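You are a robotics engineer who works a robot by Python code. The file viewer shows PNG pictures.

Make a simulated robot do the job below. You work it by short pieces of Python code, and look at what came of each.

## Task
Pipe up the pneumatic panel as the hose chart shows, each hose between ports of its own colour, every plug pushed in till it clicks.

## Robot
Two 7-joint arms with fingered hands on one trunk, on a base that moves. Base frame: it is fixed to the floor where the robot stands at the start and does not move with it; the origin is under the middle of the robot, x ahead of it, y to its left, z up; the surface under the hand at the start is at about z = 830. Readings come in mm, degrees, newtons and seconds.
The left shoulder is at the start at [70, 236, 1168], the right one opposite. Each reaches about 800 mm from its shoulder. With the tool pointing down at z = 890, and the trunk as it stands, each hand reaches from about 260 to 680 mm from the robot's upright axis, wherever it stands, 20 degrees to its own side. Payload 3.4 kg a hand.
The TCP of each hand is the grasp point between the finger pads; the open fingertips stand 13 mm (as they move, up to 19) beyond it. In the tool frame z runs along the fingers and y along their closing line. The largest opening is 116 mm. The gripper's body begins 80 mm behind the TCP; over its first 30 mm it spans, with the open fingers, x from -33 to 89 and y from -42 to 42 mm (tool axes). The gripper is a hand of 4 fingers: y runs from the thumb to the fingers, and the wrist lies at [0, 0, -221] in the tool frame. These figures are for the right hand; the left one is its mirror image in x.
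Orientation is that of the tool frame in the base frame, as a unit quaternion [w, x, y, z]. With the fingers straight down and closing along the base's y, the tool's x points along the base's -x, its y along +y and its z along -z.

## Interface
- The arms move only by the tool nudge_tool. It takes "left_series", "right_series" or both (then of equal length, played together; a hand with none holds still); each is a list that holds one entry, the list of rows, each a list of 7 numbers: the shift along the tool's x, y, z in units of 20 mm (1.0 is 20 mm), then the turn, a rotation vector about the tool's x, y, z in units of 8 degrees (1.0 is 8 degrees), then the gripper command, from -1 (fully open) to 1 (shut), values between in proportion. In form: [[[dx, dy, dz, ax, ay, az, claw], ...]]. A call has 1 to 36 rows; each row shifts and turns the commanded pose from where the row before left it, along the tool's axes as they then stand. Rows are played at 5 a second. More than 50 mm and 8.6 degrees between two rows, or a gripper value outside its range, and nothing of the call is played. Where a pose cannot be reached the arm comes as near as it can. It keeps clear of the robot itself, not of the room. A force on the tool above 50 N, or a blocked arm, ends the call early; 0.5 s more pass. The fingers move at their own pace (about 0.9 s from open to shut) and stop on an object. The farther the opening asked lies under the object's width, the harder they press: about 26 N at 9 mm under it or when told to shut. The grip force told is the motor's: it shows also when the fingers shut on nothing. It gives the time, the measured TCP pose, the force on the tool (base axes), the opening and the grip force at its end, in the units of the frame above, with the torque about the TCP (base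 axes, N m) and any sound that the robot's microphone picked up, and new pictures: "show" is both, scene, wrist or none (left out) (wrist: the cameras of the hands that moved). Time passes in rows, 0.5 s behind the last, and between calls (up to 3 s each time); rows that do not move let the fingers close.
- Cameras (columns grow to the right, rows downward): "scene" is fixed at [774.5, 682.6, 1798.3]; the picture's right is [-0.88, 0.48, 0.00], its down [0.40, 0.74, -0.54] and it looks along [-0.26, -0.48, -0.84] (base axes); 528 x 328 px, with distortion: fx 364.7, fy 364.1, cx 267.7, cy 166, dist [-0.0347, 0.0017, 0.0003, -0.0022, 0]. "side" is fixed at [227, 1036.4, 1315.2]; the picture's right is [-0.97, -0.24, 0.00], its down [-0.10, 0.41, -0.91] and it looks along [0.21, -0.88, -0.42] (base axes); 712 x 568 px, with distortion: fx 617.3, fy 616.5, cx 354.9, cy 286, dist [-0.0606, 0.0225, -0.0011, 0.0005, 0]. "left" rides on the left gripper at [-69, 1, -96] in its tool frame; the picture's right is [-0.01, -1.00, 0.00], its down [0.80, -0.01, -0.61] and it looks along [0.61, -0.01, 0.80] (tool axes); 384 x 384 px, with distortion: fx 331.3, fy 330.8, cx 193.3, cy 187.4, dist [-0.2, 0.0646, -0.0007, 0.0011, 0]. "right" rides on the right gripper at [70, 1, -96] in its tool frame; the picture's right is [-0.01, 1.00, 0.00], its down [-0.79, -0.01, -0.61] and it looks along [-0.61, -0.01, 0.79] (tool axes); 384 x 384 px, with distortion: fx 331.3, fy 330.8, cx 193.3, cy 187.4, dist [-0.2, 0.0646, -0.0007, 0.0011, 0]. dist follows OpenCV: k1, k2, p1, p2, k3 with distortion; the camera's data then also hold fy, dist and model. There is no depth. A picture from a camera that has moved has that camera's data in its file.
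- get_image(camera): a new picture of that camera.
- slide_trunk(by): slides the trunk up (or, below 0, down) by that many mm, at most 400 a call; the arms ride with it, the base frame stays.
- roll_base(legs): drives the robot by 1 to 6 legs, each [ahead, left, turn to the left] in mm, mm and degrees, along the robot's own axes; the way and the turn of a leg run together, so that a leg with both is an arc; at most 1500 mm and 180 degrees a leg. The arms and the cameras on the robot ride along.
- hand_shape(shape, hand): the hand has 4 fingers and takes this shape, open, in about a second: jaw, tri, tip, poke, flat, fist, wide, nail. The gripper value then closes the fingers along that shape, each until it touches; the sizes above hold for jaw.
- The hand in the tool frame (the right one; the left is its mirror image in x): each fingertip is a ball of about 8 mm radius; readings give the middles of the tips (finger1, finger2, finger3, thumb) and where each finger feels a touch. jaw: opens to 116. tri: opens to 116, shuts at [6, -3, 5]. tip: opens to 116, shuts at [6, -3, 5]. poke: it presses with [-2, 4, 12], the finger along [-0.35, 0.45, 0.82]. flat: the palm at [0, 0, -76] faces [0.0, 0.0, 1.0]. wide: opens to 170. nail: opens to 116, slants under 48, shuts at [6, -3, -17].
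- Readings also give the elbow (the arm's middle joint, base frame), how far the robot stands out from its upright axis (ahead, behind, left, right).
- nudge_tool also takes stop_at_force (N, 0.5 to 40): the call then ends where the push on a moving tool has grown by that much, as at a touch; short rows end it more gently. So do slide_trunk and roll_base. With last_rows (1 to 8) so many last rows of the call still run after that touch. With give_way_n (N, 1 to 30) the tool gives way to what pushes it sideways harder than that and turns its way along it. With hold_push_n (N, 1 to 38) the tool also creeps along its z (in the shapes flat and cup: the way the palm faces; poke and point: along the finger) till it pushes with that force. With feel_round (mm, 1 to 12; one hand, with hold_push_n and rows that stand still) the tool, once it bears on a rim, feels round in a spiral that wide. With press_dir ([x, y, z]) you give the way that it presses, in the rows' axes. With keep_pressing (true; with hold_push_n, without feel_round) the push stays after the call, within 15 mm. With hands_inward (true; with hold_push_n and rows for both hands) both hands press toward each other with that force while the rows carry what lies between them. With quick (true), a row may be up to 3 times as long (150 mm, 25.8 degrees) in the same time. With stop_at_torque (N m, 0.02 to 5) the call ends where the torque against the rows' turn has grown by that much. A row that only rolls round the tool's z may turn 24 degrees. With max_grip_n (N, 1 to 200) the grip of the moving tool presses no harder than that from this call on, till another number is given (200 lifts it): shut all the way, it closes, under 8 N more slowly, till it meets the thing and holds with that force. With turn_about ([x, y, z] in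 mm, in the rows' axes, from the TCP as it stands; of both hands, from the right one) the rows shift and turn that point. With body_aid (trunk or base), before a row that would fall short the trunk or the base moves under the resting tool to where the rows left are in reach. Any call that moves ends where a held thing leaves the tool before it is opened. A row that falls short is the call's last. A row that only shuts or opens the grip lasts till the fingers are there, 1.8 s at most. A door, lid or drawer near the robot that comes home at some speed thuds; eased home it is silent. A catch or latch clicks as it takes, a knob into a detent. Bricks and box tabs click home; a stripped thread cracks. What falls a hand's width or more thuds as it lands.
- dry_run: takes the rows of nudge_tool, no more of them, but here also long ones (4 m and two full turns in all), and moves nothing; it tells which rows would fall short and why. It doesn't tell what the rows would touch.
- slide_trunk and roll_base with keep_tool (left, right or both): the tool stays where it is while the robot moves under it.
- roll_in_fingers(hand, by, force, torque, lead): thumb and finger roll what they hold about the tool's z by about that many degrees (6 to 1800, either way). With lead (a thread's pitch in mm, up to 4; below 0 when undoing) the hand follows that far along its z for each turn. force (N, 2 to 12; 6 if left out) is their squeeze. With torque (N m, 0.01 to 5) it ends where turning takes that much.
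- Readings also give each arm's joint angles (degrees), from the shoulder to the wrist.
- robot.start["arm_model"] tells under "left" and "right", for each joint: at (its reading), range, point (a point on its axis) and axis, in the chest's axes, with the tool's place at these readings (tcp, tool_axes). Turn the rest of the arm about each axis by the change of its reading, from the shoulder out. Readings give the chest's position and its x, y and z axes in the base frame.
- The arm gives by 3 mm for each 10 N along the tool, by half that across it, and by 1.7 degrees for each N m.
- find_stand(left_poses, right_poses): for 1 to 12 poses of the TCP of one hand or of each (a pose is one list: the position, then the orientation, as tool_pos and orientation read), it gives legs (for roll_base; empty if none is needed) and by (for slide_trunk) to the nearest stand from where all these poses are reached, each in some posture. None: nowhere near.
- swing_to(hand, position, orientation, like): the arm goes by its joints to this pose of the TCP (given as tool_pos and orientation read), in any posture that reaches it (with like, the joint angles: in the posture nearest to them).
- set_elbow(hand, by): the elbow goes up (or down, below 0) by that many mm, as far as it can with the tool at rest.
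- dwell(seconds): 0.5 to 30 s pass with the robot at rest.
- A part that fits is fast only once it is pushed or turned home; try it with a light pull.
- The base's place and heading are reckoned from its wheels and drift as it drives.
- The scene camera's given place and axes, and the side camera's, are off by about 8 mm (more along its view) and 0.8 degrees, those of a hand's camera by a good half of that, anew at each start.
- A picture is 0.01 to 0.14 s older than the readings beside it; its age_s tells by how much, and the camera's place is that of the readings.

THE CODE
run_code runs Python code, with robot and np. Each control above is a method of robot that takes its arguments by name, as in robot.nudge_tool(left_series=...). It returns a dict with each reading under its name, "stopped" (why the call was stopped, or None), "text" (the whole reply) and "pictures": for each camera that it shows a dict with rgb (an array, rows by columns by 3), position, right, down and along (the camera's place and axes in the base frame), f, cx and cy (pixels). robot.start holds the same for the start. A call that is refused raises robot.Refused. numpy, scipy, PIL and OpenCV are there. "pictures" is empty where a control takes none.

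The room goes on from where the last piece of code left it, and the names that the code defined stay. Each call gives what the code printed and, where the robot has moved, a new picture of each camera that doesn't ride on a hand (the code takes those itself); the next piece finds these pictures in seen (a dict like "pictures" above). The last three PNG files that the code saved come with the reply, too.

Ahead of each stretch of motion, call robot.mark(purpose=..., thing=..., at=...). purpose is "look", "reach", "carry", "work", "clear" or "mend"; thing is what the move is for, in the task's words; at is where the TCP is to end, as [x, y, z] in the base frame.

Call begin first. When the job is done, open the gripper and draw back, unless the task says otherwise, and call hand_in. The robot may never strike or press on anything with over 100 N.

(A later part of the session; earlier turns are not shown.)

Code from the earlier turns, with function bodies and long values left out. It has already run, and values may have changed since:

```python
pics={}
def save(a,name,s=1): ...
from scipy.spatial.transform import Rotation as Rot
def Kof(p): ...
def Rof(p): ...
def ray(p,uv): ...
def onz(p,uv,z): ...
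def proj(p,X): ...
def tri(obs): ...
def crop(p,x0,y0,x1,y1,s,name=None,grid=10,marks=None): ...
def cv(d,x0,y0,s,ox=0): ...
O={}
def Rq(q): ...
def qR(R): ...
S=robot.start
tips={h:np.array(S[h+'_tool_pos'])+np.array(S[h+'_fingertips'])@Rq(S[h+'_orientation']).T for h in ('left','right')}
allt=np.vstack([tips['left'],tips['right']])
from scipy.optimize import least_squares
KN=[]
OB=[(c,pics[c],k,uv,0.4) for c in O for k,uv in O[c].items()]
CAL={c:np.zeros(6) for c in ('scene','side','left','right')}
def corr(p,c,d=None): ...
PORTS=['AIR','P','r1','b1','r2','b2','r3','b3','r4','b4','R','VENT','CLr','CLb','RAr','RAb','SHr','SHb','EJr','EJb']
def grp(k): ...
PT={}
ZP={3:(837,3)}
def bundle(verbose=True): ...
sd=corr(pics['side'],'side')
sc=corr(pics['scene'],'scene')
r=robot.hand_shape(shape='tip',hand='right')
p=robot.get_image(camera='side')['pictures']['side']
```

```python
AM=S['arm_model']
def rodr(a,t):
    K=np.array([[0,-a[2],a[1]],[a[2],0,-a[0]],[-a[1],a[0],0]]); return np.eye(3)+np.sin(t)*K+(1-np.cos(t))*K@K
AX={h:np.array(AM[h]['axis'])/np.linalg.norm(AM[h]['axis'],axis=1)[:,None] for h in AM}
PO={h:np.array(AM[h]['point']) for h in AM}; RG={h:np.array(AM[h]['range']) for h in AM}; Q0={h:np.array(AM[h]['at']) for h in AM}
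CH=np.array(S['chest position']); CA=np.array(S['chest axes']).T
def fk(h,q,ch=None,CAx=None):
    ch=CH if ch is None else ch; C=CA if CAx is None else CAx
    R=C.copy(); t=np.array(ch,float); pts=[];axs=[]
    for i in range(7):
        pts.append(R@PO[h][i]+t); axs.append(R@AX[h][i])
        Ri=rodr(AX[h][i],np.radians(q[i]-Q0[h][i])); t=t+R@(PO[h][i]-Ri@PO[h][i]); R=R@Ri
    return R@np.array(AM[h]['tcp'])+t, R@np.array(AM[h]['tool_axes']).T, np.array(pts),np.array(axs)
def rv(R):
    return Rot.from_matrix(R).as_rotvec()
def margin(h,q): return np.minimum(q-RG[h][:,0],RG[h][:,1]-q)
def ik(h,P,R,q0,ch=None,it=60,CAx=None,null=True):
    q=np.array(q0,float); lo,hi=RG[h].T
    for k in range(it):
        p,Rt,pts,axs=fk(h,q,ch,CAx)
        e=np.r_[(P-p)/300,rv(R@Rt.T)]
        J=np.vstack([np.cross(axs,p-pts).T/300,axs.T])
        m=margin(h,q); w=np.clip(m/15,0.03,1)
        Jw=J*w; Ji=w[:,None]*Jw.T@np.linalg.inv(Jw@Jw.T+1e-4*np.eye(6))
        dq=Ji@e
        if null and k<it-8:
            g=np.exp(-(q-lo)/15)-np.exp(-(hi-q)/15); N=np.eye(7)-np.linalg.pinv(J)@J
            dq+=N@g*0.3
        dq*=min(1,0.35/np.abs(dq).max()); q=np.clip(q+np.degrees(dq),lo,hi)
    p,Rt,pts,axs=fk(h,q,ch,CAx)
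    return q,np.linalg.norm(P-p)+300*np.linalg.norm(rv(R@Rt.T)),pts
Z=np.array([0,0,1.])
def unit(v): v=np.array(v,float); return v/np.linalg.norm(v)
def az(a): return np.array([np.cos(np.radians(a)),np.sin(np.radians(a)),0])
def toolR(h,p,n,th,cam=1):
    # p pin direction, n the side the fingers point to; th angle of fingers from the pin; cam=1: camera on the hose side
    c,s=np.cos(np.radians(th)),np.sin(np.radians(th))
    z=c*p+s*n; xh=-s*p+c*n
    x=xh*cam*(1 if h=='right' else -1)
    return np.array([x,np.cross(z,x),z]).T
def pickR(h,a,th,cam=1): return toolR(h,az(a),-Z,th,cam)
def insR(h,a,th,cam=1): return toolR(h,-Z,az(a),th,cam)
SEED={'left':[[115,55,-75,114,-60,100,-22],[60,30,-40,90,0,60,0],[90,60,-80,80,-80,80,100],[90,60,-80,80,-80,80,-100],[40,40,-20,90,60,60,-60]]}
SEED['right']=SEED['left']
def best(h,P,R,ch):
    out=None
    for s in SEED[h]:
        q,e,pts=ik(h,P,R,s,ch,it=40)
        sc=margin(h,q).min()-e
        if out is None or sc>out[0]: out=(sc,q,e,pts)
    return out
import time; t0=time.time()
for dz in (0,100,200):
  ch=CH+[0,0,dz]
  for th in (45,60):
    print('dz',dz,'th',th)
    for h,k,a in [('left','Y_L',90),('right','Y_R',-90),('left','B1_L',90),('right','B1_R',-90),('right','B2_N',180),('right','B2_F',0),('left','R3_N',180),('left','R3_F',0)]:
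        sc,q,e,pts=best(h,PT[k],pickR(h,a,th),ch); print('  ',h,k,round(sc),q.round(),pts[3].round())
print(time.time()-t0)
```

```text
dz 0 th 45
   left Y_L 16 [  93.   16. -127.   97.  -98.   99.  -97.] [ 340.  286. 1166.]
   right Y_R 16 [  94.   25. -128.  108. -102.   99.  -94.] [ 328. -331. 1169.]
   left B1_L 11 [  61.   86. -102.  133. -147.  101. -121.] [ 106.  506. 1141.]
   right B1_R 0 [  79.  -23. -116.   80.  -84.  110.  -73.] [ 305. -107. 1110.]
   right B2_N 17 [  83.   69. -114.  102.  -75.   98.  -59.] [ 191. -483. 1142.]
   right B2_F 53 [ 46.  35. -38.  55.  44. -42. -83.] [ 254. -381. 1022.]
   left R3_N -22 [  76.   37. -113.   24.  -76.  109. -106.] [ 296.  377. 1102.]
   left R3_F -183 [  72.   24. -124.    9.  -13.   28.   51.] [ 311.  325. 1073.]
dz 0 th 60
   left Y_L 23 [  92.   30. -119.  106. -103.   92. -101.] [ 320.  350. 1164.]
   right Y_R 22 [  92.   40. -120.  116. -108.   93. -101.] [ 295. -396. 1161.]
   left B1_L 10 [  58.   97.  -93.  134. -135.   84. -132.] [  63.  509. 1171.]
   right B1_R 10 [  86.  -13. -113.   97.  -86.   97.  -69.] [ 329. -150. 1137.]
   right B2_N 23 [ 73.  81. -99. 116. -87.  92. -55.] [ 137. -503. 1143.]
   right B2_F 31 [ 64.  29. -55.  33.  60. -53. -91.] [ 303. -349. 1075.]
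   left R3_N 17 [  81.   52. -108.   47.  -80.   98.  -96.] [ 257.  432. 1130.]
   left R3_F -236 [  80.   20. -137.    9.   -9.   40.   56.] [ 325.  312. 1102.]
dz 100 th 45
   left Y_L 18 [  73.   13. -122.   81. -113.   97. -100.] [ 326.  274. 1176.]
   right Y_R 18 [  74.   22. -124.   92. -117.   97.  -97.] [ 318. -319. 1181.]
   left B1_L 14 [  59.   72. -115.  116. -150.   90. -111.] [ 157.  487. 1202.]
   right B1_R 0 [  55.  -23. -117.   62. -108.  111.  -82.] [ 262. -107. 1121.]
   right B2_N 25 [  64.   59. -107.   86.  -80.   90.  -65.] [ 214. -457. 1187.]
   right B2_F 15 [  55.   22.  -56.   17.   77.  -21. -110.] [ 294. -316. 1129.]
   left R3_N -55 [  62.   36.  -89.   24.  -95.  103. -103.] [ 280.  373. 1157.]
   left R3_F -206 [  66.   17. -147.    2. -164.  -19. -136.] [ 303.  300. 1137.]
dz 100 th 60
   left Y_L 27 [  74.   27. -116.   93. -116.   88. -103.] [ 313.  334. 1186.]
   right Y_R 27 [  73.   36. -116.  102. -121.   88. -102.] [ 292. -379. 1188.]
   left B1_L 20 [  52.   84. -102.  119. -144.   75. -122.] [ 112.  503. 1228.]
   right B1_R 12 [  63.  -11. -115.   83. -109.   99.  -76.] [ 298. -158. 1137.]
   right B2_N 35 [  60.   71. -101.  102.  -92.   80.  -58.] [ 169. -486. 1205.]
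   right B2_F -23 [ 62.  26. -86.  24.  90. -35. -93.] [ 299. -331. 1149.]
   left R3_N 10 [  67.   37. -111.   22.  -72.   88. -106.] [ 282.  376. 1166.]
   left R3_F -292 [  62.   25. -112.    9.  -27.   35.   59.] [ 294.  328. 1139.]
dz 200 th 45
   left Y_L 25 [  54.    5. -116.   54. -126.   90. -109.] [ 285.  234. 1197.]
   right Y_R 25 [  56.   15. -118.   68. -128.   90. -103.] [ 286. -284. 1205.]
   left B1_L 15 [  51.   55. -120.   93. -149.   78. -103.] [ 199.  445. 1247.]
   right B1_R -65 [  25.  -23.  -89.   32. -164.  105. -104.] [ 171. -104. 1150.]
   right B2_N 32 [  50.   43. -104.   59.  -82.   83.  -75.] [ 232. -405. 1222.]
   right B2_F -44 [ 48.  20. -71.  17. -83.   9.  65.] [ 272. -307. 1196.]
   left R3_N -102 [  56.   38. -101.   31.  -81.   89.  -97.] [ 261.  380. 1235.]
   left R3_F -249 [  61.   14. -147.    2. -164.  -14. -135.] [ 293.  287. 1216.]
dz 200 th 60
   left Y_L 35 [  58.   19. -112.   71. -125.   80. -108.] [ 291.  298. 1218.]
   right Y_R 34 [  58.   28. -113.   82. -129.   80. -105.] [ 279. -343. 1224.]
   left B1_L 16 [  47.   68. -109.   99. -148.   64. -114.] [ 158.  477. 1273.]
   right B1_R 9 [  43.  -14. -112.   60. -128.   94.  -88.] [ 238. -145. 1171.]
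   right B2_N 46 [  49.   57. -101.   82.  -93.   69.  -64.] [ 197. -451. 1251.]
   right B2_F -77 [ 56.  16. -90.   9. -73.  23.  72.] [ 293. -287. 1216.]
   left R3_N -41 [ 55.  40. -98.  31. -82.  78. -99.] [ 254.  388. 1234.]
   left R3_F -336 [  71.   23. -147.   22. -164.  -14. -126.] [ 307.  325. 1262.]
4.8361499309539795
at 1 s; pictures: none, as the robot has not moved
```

```python
th=55
for dz in (0,80):
  ch=CH+[0,0,dz]; print('dz',dz)
  for h,ks in [('left',['AIR','CLr','RAr','RAb','r1','r3','R','SHb']),('right',['P','r2','r4','VENT','SHr','EJb','RAb','CLb'])]:
    for k in ks:
        sg=-1 if h=='left' else 1
        print(h,k,[ (a,round(best(h,PT[k]+[0,0,15],insR(h,sg*a,th),ch)[0])) for a in (-60,-30,0,30,60,90,120)])
```

```text
dz 0
left AIR [(-60, 18), (-30, 19), (0, -120), (30, 24), (60, 23), (90, 10), (120, 7)]
left CLr [(-60, 28), (-30, 18), (0, 4), (30, 58), (60, 31), (90, -65), (120, -159)]
left RAr [(-60, -1), (-30, 25), (0, 8), (30, 38), (60, 30), (90, -17), (120, -100)]
left RAb [(-60, -43), (-30, 17), (0, 14), (30, 36), (60, 42), (90, -9), (120, -98)]
left r1 [(-60, 11), (-30, 19), (0, 14), (30, 18), (60, 30), (90, 16), (120, 14)]
left r3 [(-60, -27), (-30, 10), (0, 19), (30, 26), (60, 32), (90, 27), (120, 11)]
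left R [(-60, -218), (-30, -74), (0, 9), (30, 31), (60, 43), (90, 33), (120, 6)]
left SHb [(-60, -213), (-30, -120), (0, 8), (30, 28), (60, 33), (90, -31), (120, -173)]
right P [(-60, -237), (-30, -56), (0, 11), (30, 31), (60, 45), (90, 30), (120, 4)]
right r2 [(-60, -8), (-30, 11), (0, 19), (30, 25), (60, 32), (90, 26), (120, 11)]
right r4 [(-60, 11), (-30, 19), (0, 14), (30, 15), (60, 27), (90, 17), (120, 14)]
right VENT [(-60, 18), (-30, 14), (0, -59), (30, 18), (60, 22), (90, 9), (120, 18)]
right SHr [(-60, -40), (-30, 20), (0, 13), (30, 36), (60, 41), (90, -2), (120, -92)]
right EJb [(-60, 25), (-30, 16), (0, 1), (30, 50), (60, 24), (90, -26), (120, -139)]
right RAb [(-60, -105), (-30, 2), (0, 18), (30, 35), (60, 46), (90, -22), (120, -117)]
right CLb [(-60, -270), (-30, -186), (0, -110), (30, 11), (60, 12), (90, -73), (120, -183)]
dz 80
left AIR [(-60, 21), (-30, 21), (0, -30), (30, 35), (60, 16), (90, 18), (120, -21)]
left CLr [(-60, 28), (-30, 21), (0, -52), (30, 58), (60, 31), (90, -76), (120, -159)]
left RAr [(-60, -29), (-30, 20), (0, 5), (30, 42), (60, 36), (90, -46), (120, -119)]
left RAb [(-60, -67), (-30, 11), (0, 12), (30, 40), (60, 25), (90, -41), (120, -120)]
left r1 [(-60, 11), (-30, 19), (0, 17), (30, 29), (60, 41), (90, 16), (120, 19)]
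left r3 [(-60, -77), (-30, 8), (0, 22), (30, 33), (60, 43), (90, 16), (120, 13)]
left R [(-60, -189), (-30, -115), (0, 9), (30, 29), (60, 43), (90, 20), (120, -18)]
left SHb [(-60, -263), (-30, -99), (0, 1), (30, 23), (60, 26), (90, -66), (120, -160)]
right P [(-60, -181), (-30, -104), (0, 9), (30, 31), (60, 43), (90, 16), (120, -25)]
right r2 [(-60, -59), (-30, 10), (0, 23), (30, 33), (60, 43), (90, 16), (120, 14)]
right r4 [(-60, 11), (-30, 20), (0, 17), (30, 27), (60, 39), (90, 16), (120, 18)]
right VENT [(-60, 22), (-30, 22), (0, 0), (30, 30), (60, 14), (90, 18), (120, 12)]
right SHr [(-60, -56), (-30, 15), (0, 11), (30, 40), (60, 26), (90, -38), (120, -115)]
right EJb [(-60, 28), (-30, 19), (0, -127), (30, 61), (60, 31), (90, -46), (120, -131)]
right RAb [(-60, -115), (-30, -46), (0, 12), (30, 38), (60, 32), (90, -67), (120, -125)]
right CLb [(-60, -328), (-30, -238), (0, -79), (30, -12), (60, -24), (90, -110), (120, -201)]
at 1 s; pictures: none, as the robot has not moved
```

```python
from scipy.interpolate import PchipInterpolator
ST=dict(r)
def upd(r):
    for k,v in r.items():
        if k not in('pictures',): ST[k]=v
    return r
SG={'right':1,'left':-1}
G={'right':np.array([6,-3,5.]),'left':np.array([-6,-3,5.])}
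def RR(h,psi,tau,rho=0):
    t=np.radians(tau); z=np.sin(t)*az(psi)-np.cos(t)*Z; c=np.cos(t)*az(psi)+np.sin(t)*Z
    x=c*SG[h]; R=np.array([x,np.cross(z,x),z]).T
    return rodr(az(psi),np.radians(rho))@R
def pose(h): return np.array(ST[h+'_tool_pos']),Rq(ST[h+'_orientation'])
PSI={'right':-180.,'left':0.}
GRIP={'right':116.,'left':116.}
def state(h):
    P,R=pose(h); y=R[:,1]*SG[h]   # y = z x cam
    psi=np.degrees(np.arctan2(y[1],y[0]))+90
    psi+=360*np.round((PSI[h]-psi)/360)
    s=least_squares(lambda a:rv(RR(h,*a)@R.T),[psi,np.degrees(np.arctan2(R[:,2]@az(psi),-R[2,2])),0]).x
    return np.r_[P+R@G[h],s,GRIP[h]]
def tcp(h,w):
    R=RR(h,*w[3:6]); return w[:3]-R@G[h],R
def W(P,psi,tau,g,rho=0): return np.r_[np.array(P,float),psi,tau,rho,g]
def dense(h,wps,vmax=42,amax=8.0):
    wps=np.array(wps,float)
    d=[max(np.linalg.norm(tcp(h,b)[0]-tcp(h,a)[0])/vmax,np.linalg.norm((b-a)[3:6])/amax,0.3) for a,b in zip(wps[:-1],wps[1:])]
    u=np.r_[0,np.cumsum(d)]; f=PchipInterpolator(u,wps) if len(wps)>2 else (lambda x:wps[0]+np.outer(x/u[-1],wps[1]-wps[0]))
    D=f(np.linspace(0,u[-1],400)); T=[tcp(h,w) for w in D]
    c=np.r_[0,np.cumsum([max(np.linalg.norm(b[0]-a[0])/vmax,np.degrees(np.linalg.norm(rv(a[1].T@b[1])))/amax,1e-6) for a,b in zip(T[:-1],T[1:])])]
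    return D,c
def sample(D,c,n,ease=2):
    w=np.ones(n)
    if n>=5 and ease: w[0]=.5; w[-1]=.35; w[-2]=.7
    s=np.cumsum(w)/w.sum()*c[-1]
    return np.array([np.interp(s,c,D[:,j]) for j in range(7)]).T
def torows(h,Ws,start=None):
    P,R=pose(h) if start is None else start; rows=[]
    for w in Ws:
        P2,R2=tcp(h,w); rows.append([*(R.T@(P2-P)/20),*(np.degrees(rv(R.T@R2))/8),float(np.clip(1-w[6]/58,-1,1))]); P,R=P2,R2
    return [[float(x) for x in r] for r in rows]
def plan(paths,vmax=42,amax=8.0,n=None):
    DD={h:dense(h,[state(h)]+list(w),vmax,amax) for h,w in paths.items()}
    m=max(c[-1] for D,c in DD.values())
    if n is None: n=int(np.ceil(m)) if m<=4 else int(np.ceil(m+1.45))
    return {h:sample(D,c,max(n,1)) for h,(D,c) in DD.items()}
def simulate(h,Ws,every=3,show=True):
    q=np.array(ST[h+'_joint angles']); ch=np.array(ST['chest position']); C=np.array(ST['chest axes']).T; worst=99
    for i,w in enumerate(Ws):
        q,e,pts=ik(h,*tcp(h,w),q,ch,it=14,CAx=C); worst=min(worst,margin(h,q).min()-e)
        if show and (i%every==0 or i==len(Ws)-1): print(i,w.round(),q.round(),round(e,1),pts[3].round())
    return worst
def dry(pl):
    r=robot.dry_run(**{h+'_series':[torows(h,Ws)] for h,Ws in pl.items()}); return r['text']
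def brief(r,hs):
    for h in hs:
        print(h,'G',state(h)[:6],'F',r[h+'_ft_force'],'T',r[h+'_torque'],'w',r[h+'_gripper_width'],'gf',r[h+'_finger_force'],'q',np.round(r[h+'_joint angles']))
    known=('t:','left_','right_','trunk','robot x','stands','chest')
    ex=[l for l in r['text'].split('\n') if not l.startswith(known) or 'touch' in l]
    print('t',r['t'],'stopped',r['stopped'],ex)
def play(pl,quiet=False,**kw):
    n=len(next(iter(pl.values()))); rows={h:torows(h,Ws) for h,Ws in pl.items()}
    k=int(np.ceil(n/36)); e=np.linspace(0,n,k+1).round().astype(int)
    for a,b in zip(e[:-1],e[1:]):
        r=upd(robot.nudge_tool(**{h+'_series':[rows[h][a:b]] for h in pl},**kw))
        for h in pl: PSI[h]=pl[h][b-1][3]; GRIP[h]=pl[h][b-1][6]
        if r['stopped']: break
    if not quiet: brief(r,pl)
    return r
def pic(c): return robot.get_image(camera=c)['pictures'][c]
# plug directions from the fixed cameras
print(onz(sc,[(90+1352/8-.5,10+324/8-.5),(90+1275/8-.5,10+349/8-.5)],830.5),onz(sd,[(180+1595/5-.5,180+262/5-.5),(180+1507/5-.5,180+254/5-.5)],830.5))
print(state('right'),state('left'))
pl=plan({'right':[W(PT['B2_N']+[40,20,170],-40,-20,45),W(PT['B2_N']+[25,0,65],-4,-38,34)]})
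print(len(pl['right'])); simulate('right',pl['right']); print(dry(pl))
```

```text
Traceback (most recent call last):
  File "code9", line 73, in <module>
    print(onz(sc,[(90+1352/8-.5,10+324/8-.5),(90+1275/8-.5,10+349/8-.5)],830.5),onz(sd,[(180+1595/5-.5,180+262/5-.5),(180+1507/5-.5,180+254/5-.5)],830.5))
          ~~~^^^^^^^^^^^^^^^^^^^^^^^^^^^^^^^^^^^^^^^^^^^^^^^^^^^^^^^^^^^^^^^^^^
  File "code2", line 14, in onz
    d=ray(p,uv); o=np.array(p['position'])
  File "code2", line 9, in ray
    n=cv2.undistortPointsIter(np.array(uv,float).reshape(-1,1,2),Kof(p),np.array(p['dist']),None,None,(3,50,1e-9)).reshape(-1,2)
                                                                 ~~~^^^
  File "code2", line 4, in Kof
    def Kof(p): return np.array([[p['f'],0,p['cx']],[0,p['fy'],p['cy']],[0,0,1.]])
                                  ~^^^^^
IndexError: invalid index to scalar variable.
at 1 s; pictures: none, as the robot has not moved
```

```python
SCN=corr(pics['scene'],'scene'); SID=corr(pics['side'],'side')
print(onz(SCN,[(90+1352/8-.5,10+324/8-.5),(90+1275/8-.5,10+349/8-.5)],830.5),onz(SID,[(180+1595/5-.5,180+262/5-.5),(180+1507/5-.5,180+254/5-.5)],830.5))
print(state('right'),state('left'))
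pl=plan({'right':[W(PT['B2_N']+[60,30,170],-40,-20,45),W(PT['B2_N']+[25,0,65],-4,-38,34)]})
print(len(pl['right'])); simulate('right',pl['right']); print(dry(pl))
```

```text
[[ 238.4 -350.2  830.5]
 [ 280.5 -351.8  830.5]] [[ 238.5 -350.9  830.5]
 [ 278.9 -351.7  830.5]]
[ 481.7 -150.9 1099.7 -180.     0.     0.   116. ] [ 362.1  204.3 1168.3    0.    -0.1   -0.1  116. ]
25
0 [ 477. -157. 1100. -176.   -0.    0.  114.] [108.  37. -86.  90. -75. 105. 142.] 0.0 [ 295. -378. 1242.]
3 [ 449. -190. 1096. -153.   -1.    0.   99.] [ 122.   46. -103.  101.  -67.   96.  117.] 0.0 [ 252. -413. 1276.]
6 [ 421. -221. 1086. -130.   -3.    0.   86.] [ 125.   56. -104.  111.  -67.   94.   94.] 0.0 [ 218. -449. 1263.]
9 [ 395. -250. 1071. -107.   -6.    0.   74.] [ 123.   68. -102.  119.  -68.   95.   69.] 0.0 [ 181. -481. 1233.]
12 [ 369. -277. 1051.  -84.  -10.    0.   63.] [117.  79. -98. 123. -68.  96.  41.] 0.0 [ 143. -500. 1202.]
15 [ 345. -301. 1027.  -61.  -15.    0.   53.] [110.  86. -95. 123. -66.  99.  12.] 0.0 [ 116. -508. 1182.]
18 [ 321. -324.  999.  -39.  -20.    0.   45.] [102.  88. -93. 120. -66. 103. -15.] 0.0 [ 107. -510. 1175.]
21 [ 300. -342.  944.  -18.  -30.    0.   38.] [ 93.  84. -98. 115. -69. 105. -40.] 0.0 [ 127. -507. 1168.]
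24 [ 288. -352.  895.   -4.  -38.    0.   34.] [  91.   77. -107.  108.  -73.  105.  -54.] 0.0 [ 160. -497. 1161.]
every row is in reach
right fingertips at the last pose, as now bent (base frame): [[292.0, -423.0, 888.0], [262.0, -421.0, 911.0], [271.0, -289.0, 911.0], [301.0, -292.0, 888.0]]
at 1 s; pictures: scene, side
```

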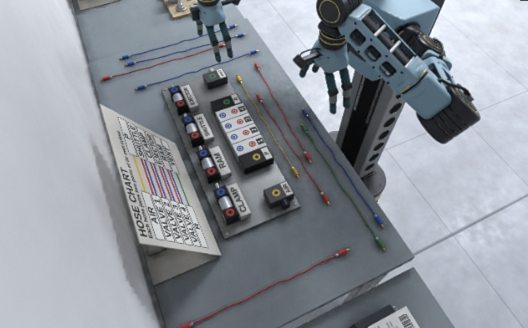

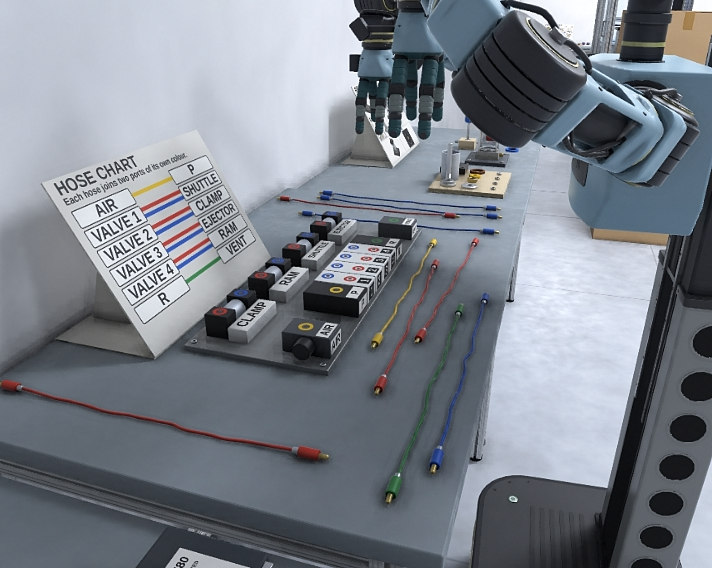

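```python
pl=plan({'right':[W(PT['B2_N']+[60,30,170],-40,-20,45),W(PT['B2_N']+[25,0,60],-2,-38,32)]})
robot.mark(purpose='reach',thing='blue hose plug',at=tcp('right',pl['right'][-1])[0].tolist())
r=play(pl); print(r['text'])
p=pic('right'); P1=p; a=crop(p,0,0,384,384,3,'a.png',marks=[proj(corr(p,'right'),PT['B2_N'])])
p=pic('side'); crop(p,400,80,600,260,6,'b.png');
```

```text
right G [ 288.  -352.8  889.9   -2.   -38.1    0.3] F [0.0, 0.6, 0.7] T [-0.03, 0.01, 0.02] w 33.7 gf 0.1 q [ 74.  77. -90. 109. -77. 108. -54.]
t 7.2 stopped None ["right joints allow a turn about the tool's z of: [220.0, -110.0]"]
t: 7.2
left_tool_pos: [355.0, 206.2, 1171.7]
left_orientation: [-0.001, 0.001, 1.0, -0.001]
left_ft_force: [-0.6, 0.1, 0.1]
left_torque: [0.0, 0.02, 0.0]
left_gripper_width: 116.0
left_finger_force: 0.1
left_shape: jaw
left_fingertips: [[-18.7, 65.7, 5.5], [18.8, 66.0, 5.0], [18.8, -65.6, 4.5], [-18.3, -66.0, 5.0]]
left_joint angles: [115.5, 55.5, -75.3, 114.2, -59.7, 115.0, -22.4]
left_elbow: [227.9, 446.7, 1251.2]
right_tool_pos: [286.3, -355.8, 897.5]
right_orientation: [-0.008, 0.945, -0.016, -0.326]
right_ft_force: [0.0, 0.6, 0.7]
right_torque: [-0.03, 0.01, 0.02]
right_gripper_width: 33.7
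right_finger_force: 0.1
right_shape: tip
right_fingertips: [[19.0, 24.7, 4.3], [-18.9, 23.2, 4.3], [-18.8, -24.5, 3.1], [19.5, -24.3, 4.0]]
right_joint angles: [74.3, 76.9, -89.7, 108.8, -76.6, 108.2, -54.3]
right_elbow: [156.4, -495.2, 1147.2]
right joints allow a turn about the tool's z of: [220.0, -110.0]
trunk travel left (down, up): [-675.0, 265.0]
robot x, y, heading: [-1.2, 0.2, 0.2]
stands out: [482.0, 263.0, 514.0, 560.0]
chest position: [2.4, -0.2, 1170.4]
chest axes: [[1.0, 0.0, -0.0021], [0.0, 1.0, 0.0005], [0.0021, -0.0005, 1.0]]
at 7 s; pictures: scene, side, a.png, b.png
```

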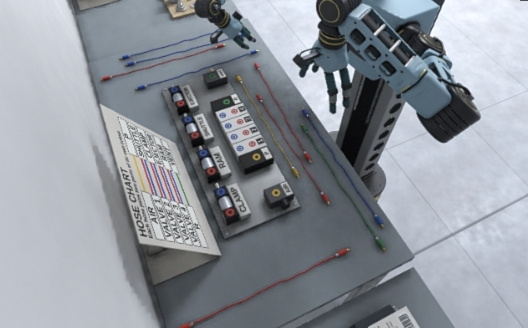

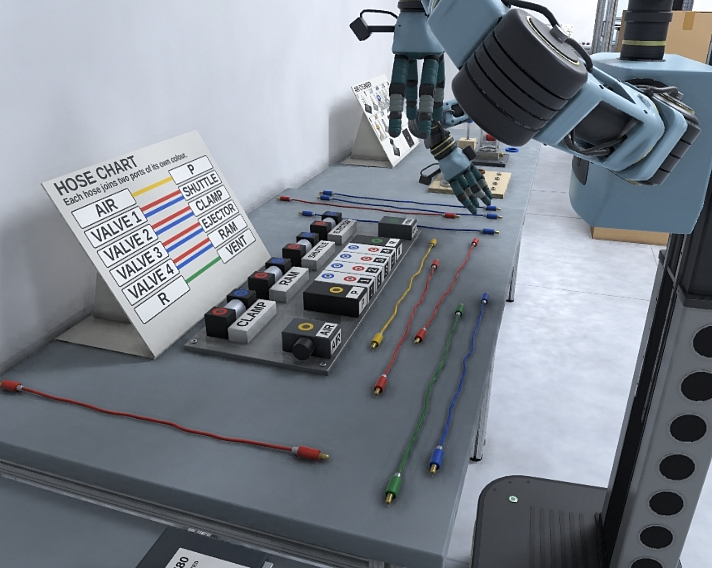

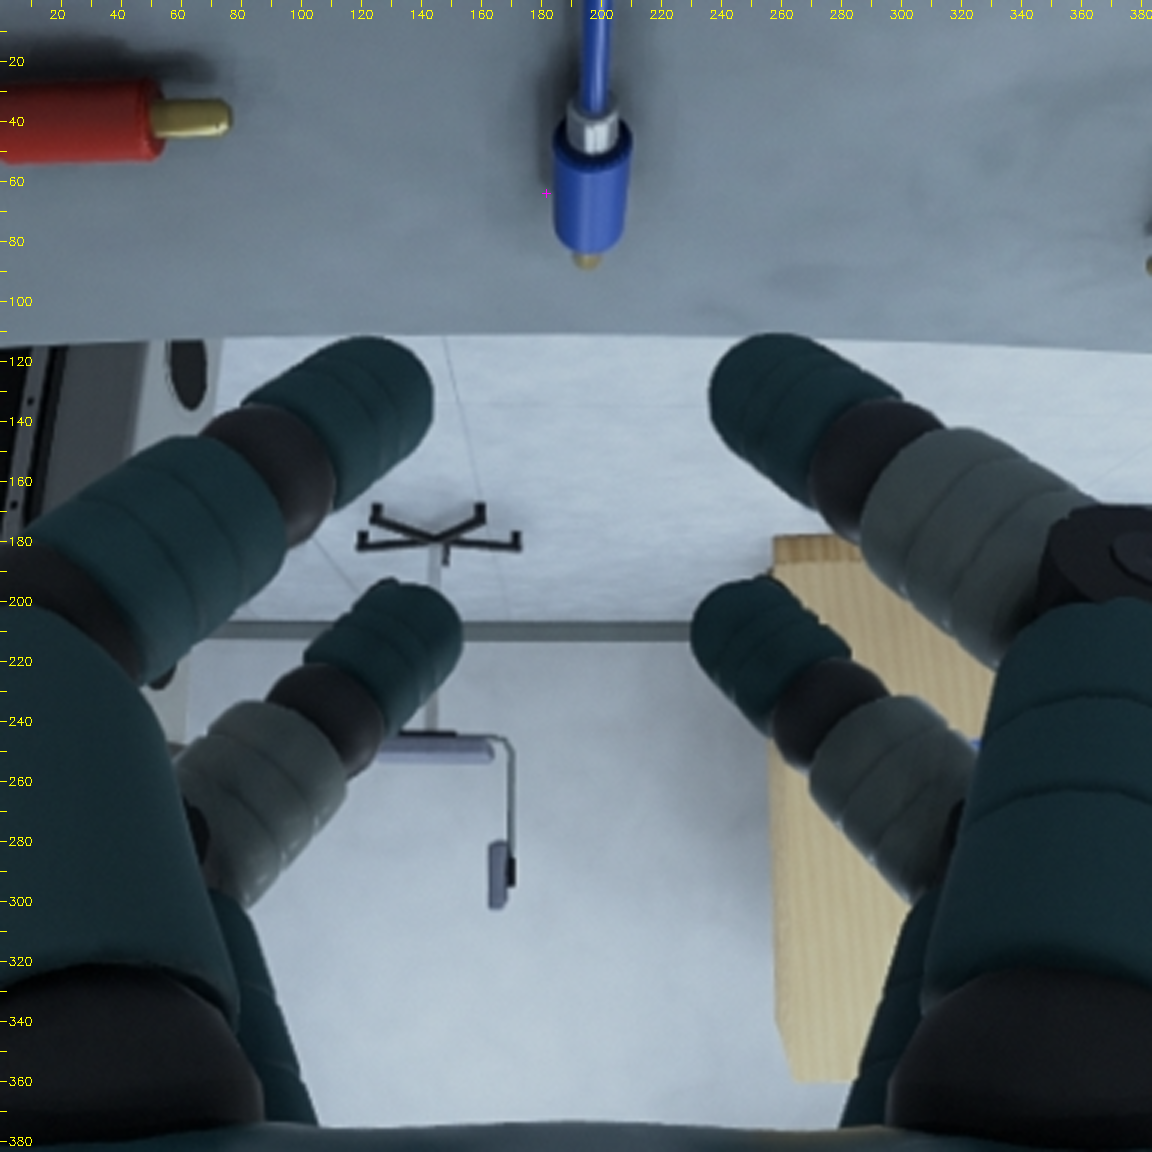

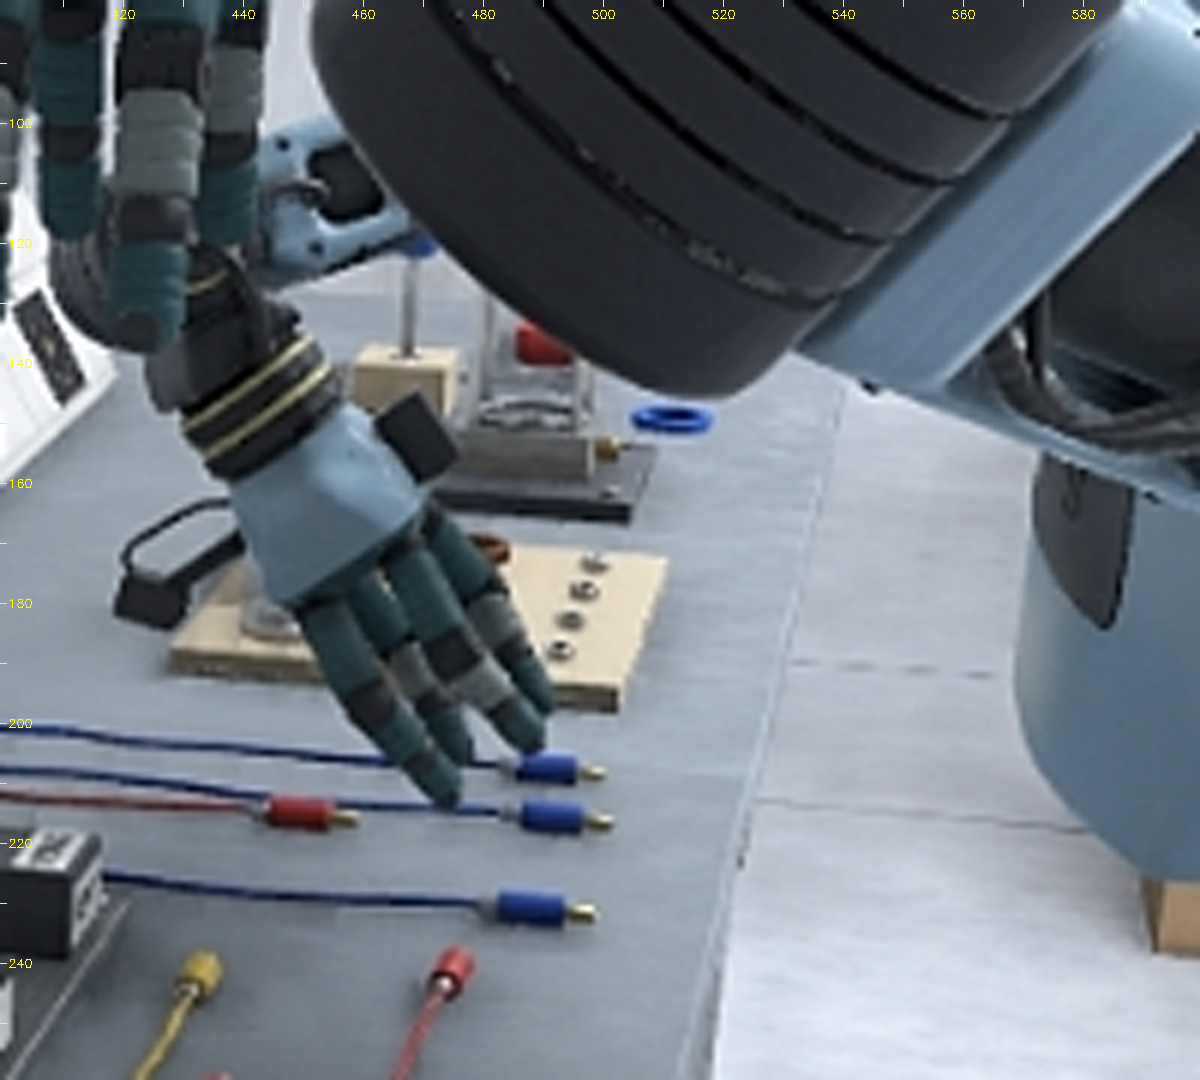

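```python
def addtips(c,p,h,uvs,sig):
    P,R=pose(h); T=P+np.array(ST[h+'_fingertips'])@R.T
    for i,uv in uvs.items(): KN.append((c,p,T[i],np.array(uv,float),sig))
    return T
PS=p
T=addtips('right',P1,'right',{0:(777/3-.5,397/3-.5),1:(752/3-.5,634/3-.5),2:(404/3-.5,637/3-.5),3:(368/3-.5,400/3-.5)},2)
print(proj(corr(P1,'right'),T))
addtips('side',PS,'right',{3:(400+443/6-.5,80+787/6-.5),2:(400+526/6-.5,80+736/6-.5)},0.8)
OB.append(('right',P1,'B2_N',np.array([196.4,62.3]),0.7)); OB.append(('right',P1,'R2_R',np.array([21,40.]),1.5))
bundle()
for k in ['B2_N','R2_R','b4','RAb','EJb','AIR']: print(k,PT[k])
print(proj(corr(P1,'right'),T), proj(corr(P1,'right'),[PT['B2_N'],PT['R2_R']]))
a=crop(P1,160,10,240,110,8); b=crop(P1,0,0,100,100,8); save(np.hstack([a,b]),'a.png')
c=corr(P1,'right'); z=PT['B2_N'][2]
print('R2_R tip, front',onz(c,[(77,38.7),(50,39.3)],z),'dia',np.linalg.norm(PT['B2_N']-c['position']))
```

```text
[[254.7 126.1]
 [242.3 207.8]
 [128.  211.1]
 [115.  127.6]]
rms 0.4486412531363314 zg [866.8 871.7 867.  829.7]
scene [2.5, 3.83, 0.13, -0.09, 0.39, -0.03]
side [-3.28, 0.43, 1.87, 0.34, -0.52, -0.29]
left [0.26, -0.68, 0.68, 0.02, 0.04, 0.02]
right [-0.9, -2.93, -5.06, -0.62, 0.32, 0.27]
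B2_N [ 263.1 -358.2  829.6]
R2_R [ 289.  -278.3  829.7]
b4 [518.4 -84.  866.8]
RAb [636.3  29.8 871.7]
EJb [ 616.6 -268.   871.8]
AIR [505.6 256.4 867. ]
[[259.8 128.8]
 [246.3 209.7]
 [132.  213. ]
 [119.8 129.9]] [[196.2  62.2]
 [ 22.   41.3]]
R2_R tip, front [[ 286.5 -304.7  829.6]
 [ 288.  -292.   829.6]] dia 173.4697088464083
at 7 s; pictures: a.png
```

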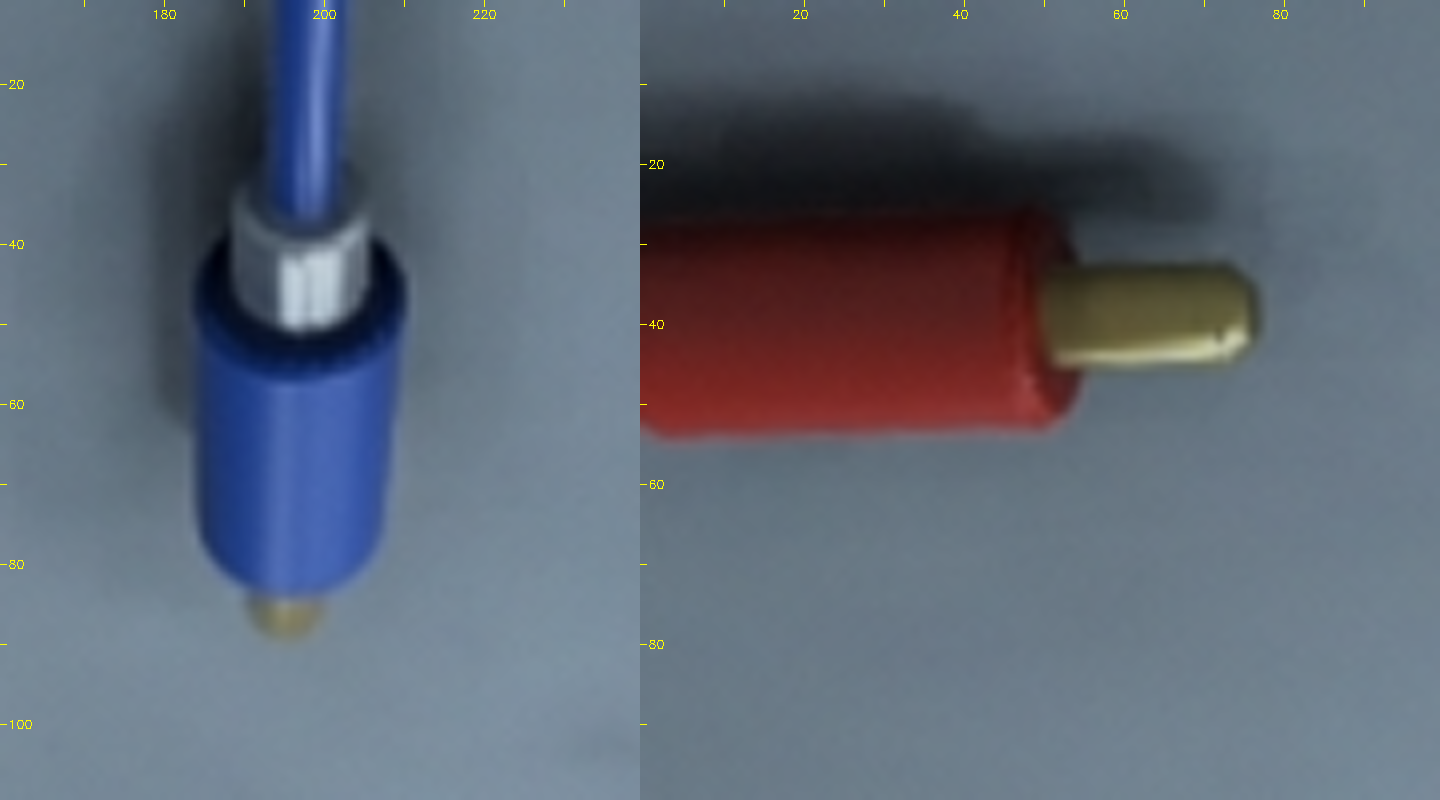

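```python
G={'right':np.array([-19,0,4.]),'left':np.array([19,0,4.])}
c=corr(P1,'right'); X=onz(c,[(195.2,84),(197.5,36),(198.7,2)],829.6); print(X, np.degrees(np.arctan2(*(X[1]-X[0])[1::-1])))
psi=-2.0; g=PT['B2_N']+4*az(psi)
robot.mark(purpose='reach',thing='blue hose plug',at=tcp('right',W(g,psi,0,28))[0].tolist())
pl=plan({'right':[W([g[0]+1,g[1],865],psi,-6,28),W([g[0],g[1],838],psi,0,28)]},vmax=25); print(len(pl['right']))
r=play(pl)
P2=pic('right'); crop(P2,96,100,296,300,5,'a.png',marks=[proj(corr(P2,'right'),PT['B2_N'])]); print(r['right_fingertips'])
```

```text
[[ 242.4 -357.1  829.6]
 [ 283.3 -359.3  829.6]
 [ 304.  -360.3  829.6]] -3.1897501923105476
7
right G [ 266.8 -359.2  841.6   -2.1    0.    -0.1] F [-0.2, -0.5, -1.1] T [0.01, 0.03, 0.0] w 27.9 gf 0.1 q [  69.  102.  -94.  137. -106.   71.  -50.]
t 9.0 stopped None ["right joints allow a turn about the tool's z of: [220.0, -120.0]"]
[[18.7, 21.5, 4.7], [-18.7, 21.9, 5.5], [-18.7, -23.0, 5.0], [19.0, -22.9, 5.5]]
at 9 s; pictures: scene, side, a.png
```

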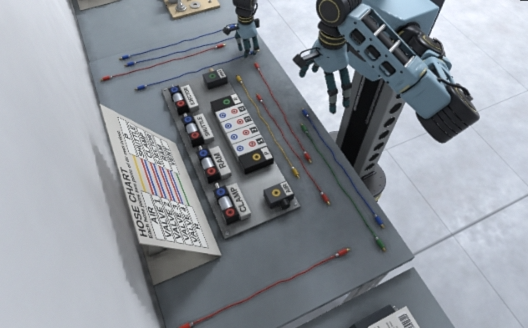

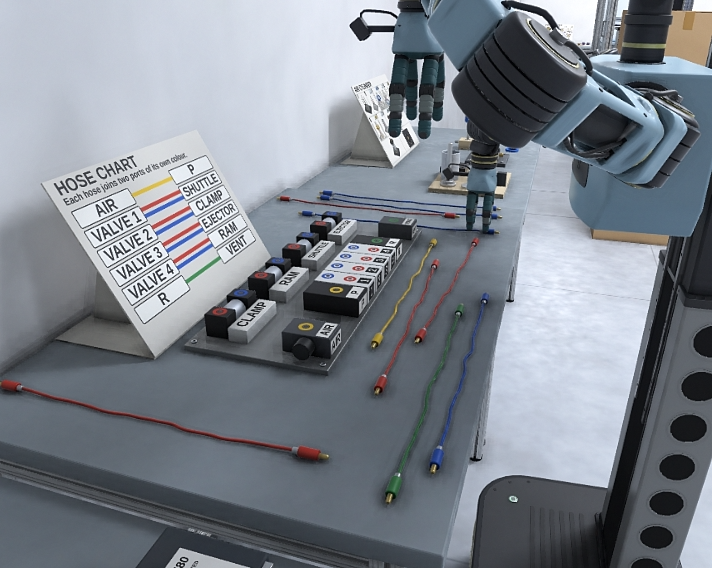

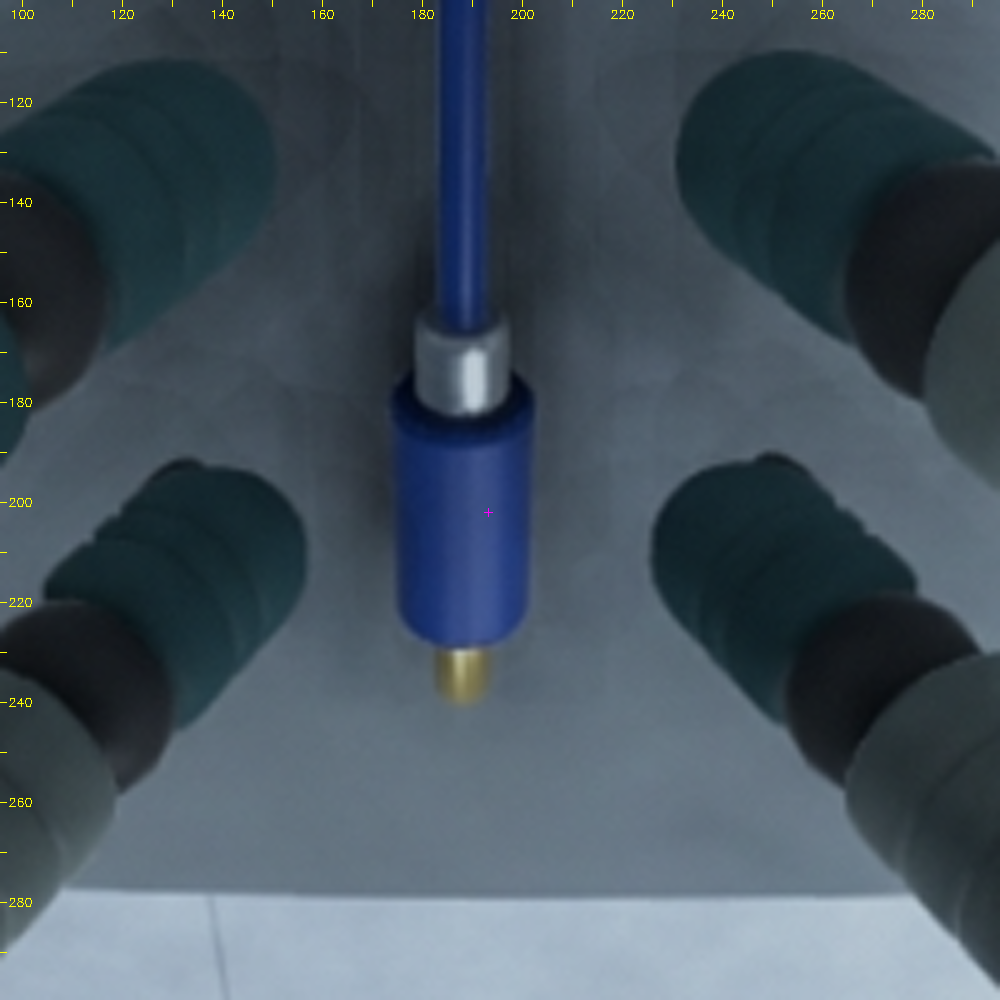

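```python
OB.append(('right',P2,'B2_N',np.array([188.2,202]),1.0))
T=addtips('right',P2,'right',{1:(96+740/5-.5,100+548/5-.5),2:(96+222/5-.5,100+552/5-.5),0:(96+780/5-.5,100+160/5-.5),3:(96+172/5-.5,100+166/5-.5)},2)
bundle(); print(PT['B2_N'],proj(corr(P2,'right'),[PT['B2_N']]),proj(corr(P2,'right'),T))
P,R=pose('right'); print(R.T@(P2['position']-P), R.T@(corr(P2,'right')['position']-P))
s=state('right'); g=np.array([267.0,-357.8,0])
Ws=np.array([W([g[0],g[1],z],-2,0,28) for z in [838,836,834.5,833,831.5,830,828.5,827,825.5]])
r=play({'right':Ws},stop_at_force=3); print(r['right_fingertips'])
P3=pic('right'); crop(P3,96,100,296,300,4,'a.png');
```

```text
rms 0.5086526148068559 zg [866.8 871.8 866.9 829.7]
scene [2.59, 3.83, 0.03, -0.09, 0.38, -0.03]
side [-3.17, 0.47, 1.88, 0.34, -0.52, -0.29]
left [0.26, -0.65, 0.66, 0.02, 0.04, 0.01]
right [-0.2, -2.77, -5.39, -0.63, 0.22, 0.17]
[ 263.  -357.7  829.6] [[191.1 201.7]] [[254.  132.4]
 [245.8 209.6]
 [140.  211.5]
 [129.4 132. ]]
[ 69.5   0.1 -96.3] [ 75.   -0.1 -98.9]
right G [ 265.5 -357.2  831.1   -2.1    0.    -0.1] F [-0.2, 0.3, -0.5] T [-0.03, 0.02, 0.01] w 27.9 gf 0.0 q [  68.  101.  -95.  137. -107.   69.  -49.]
t 10.8 stopped stopped in row 7 (right hand): the force on the tool changed by as much as was asked; the commanded pose now lies on the row's line, as far along as the tool got ["right joints allow a turn about the tool's z of: [220.0, -120.0]", "stopped in row 7 (right hand): the force on the tool changed by as much as was asked; the commanded pose now lies on the row's line, as far along as the tool got"]
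[[18.7, 21.5, 4.7], [-18.7, 21.9, 5.5], [-18.7, -23.0, 5.0], [19.0, -22.9, 5.5]]
at 11 s; pictures: scene, side, a.png
```

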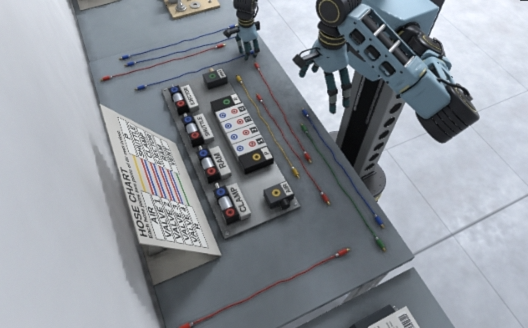

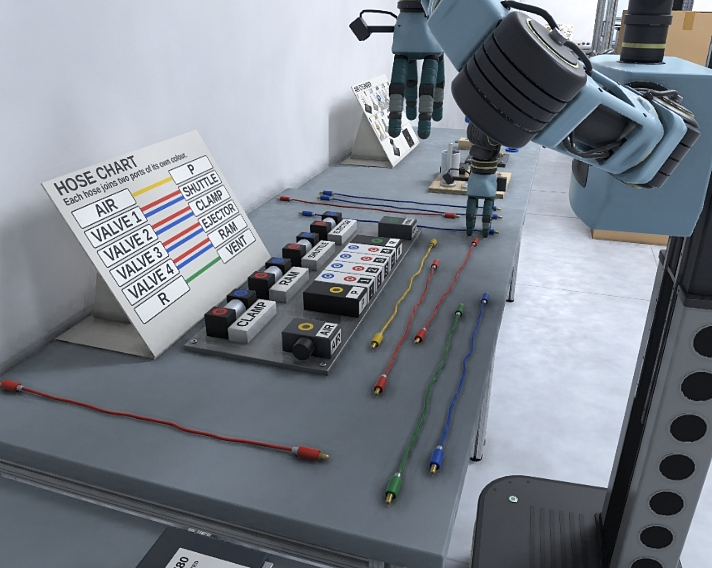

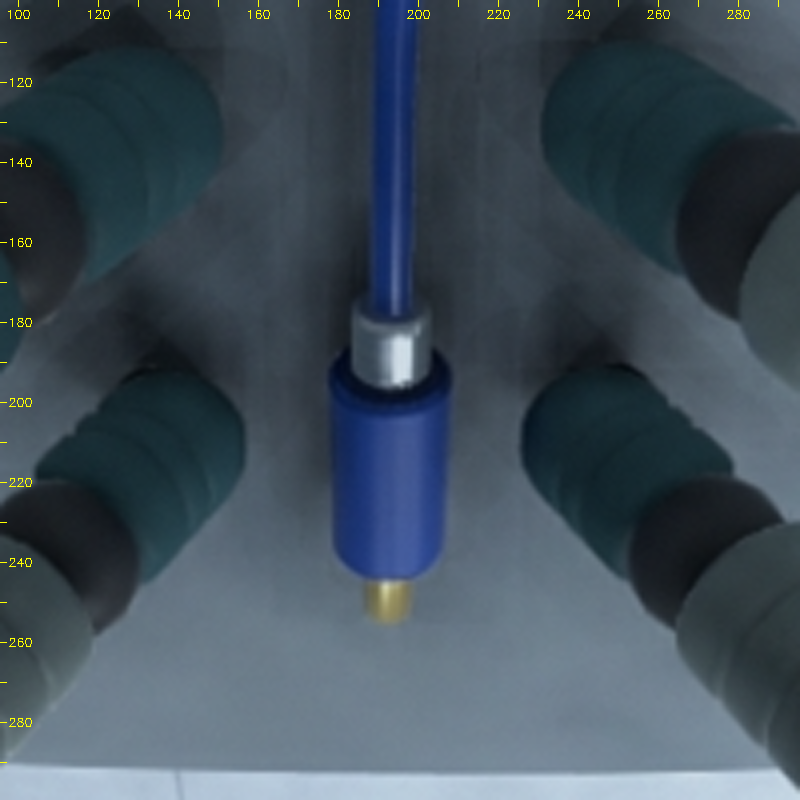

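```python
s=state('right')
robot.mark(purpose='reach',thing='blue hose plug',at=ST['right_tool_pos'])
r=upd(robot.nudge_tool(right_series=[[[0,0,0,0,0,0,1-6/58]]])); GRIP['right']=6; brief(r,['right']); print(r['right_fingertips'])
P4=pic('right'); a=crop(P4,116,100,276,300,4)
pl=plan({'right':[W([262,-356,860],-2,0,6),W([230,-330,960],2,15,6),W([235,-290,1060],10,35,6)]},vmax=35)
print(len(pl['right'])); simulate('right',pl['right']); print(dry(pl)); save(a,'a.png')
```

```text
right G [ 266.1 -357.2  830.4   -2.1    0.    -0.1] F [0.1, -0.1, 2.3] T [0.04, 0.01, 0.03] w 11.2 gf 13.6 q [  68.  101.  -95.  136. -107.   69.  -49.]
t 11.9 stopped None ['right_touch: [-, [-19.1, 6.7, 4.9], [-19.0, -6.2, 5.7], -]', "right joints allow a turn about the tool's z of: [220.0, -120.0]"]
[[19.5, 5.6, 0.8], [-18.1, 9.9, 3.0], [-19.1, -11.2, 2.9], [19.9, -7.7, 1.4]]
9
0 [ 264. -357.  847.   -2.    0.   -0.    6.] [  67.  102.  -91.  138. -104.   71.  -50.] 0.0 [  41. -510. 1177.]
3 [ 233. -337.  938.    1.   11.    0.    6.] [ 70. 127. -75. 144. -90.  70. -60.] 144.8 [ -63. -471. 1221.]
6 [ 232. -304. 1029.    7.   28.    0.    6.] [112. 145. -73. 144. -71.  88. -76.] 232.3 [-127. -415. 1095.]
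8 [ 235. -290. 1060.   10.   35.    0.    6.] [120. 145. -67. 144. -62.  90. -77.] 230.4 [-116. -416. 1071.]
right hand would fall short: row 3, 4, 5, 6, 7, 8, 9 (row 3: joint 4 at its end (1 is at the shoulder); short by 27.0 mm and 4.0 degrees; the last pose is in reach with the trunk moved by -150.0 mm; with body_aid the robot looks for a place from which the rows are in reach)
right fingertips at the last pose, as now bent (base frame): [[264.0, -289.0, 1084.0], [236.0, -300.0, 1060.0], [232.0, -279.0, 1060.0], [262.0, -278.0, 1084.0]]
at 12 s; pictures: scene, side, a.png
```

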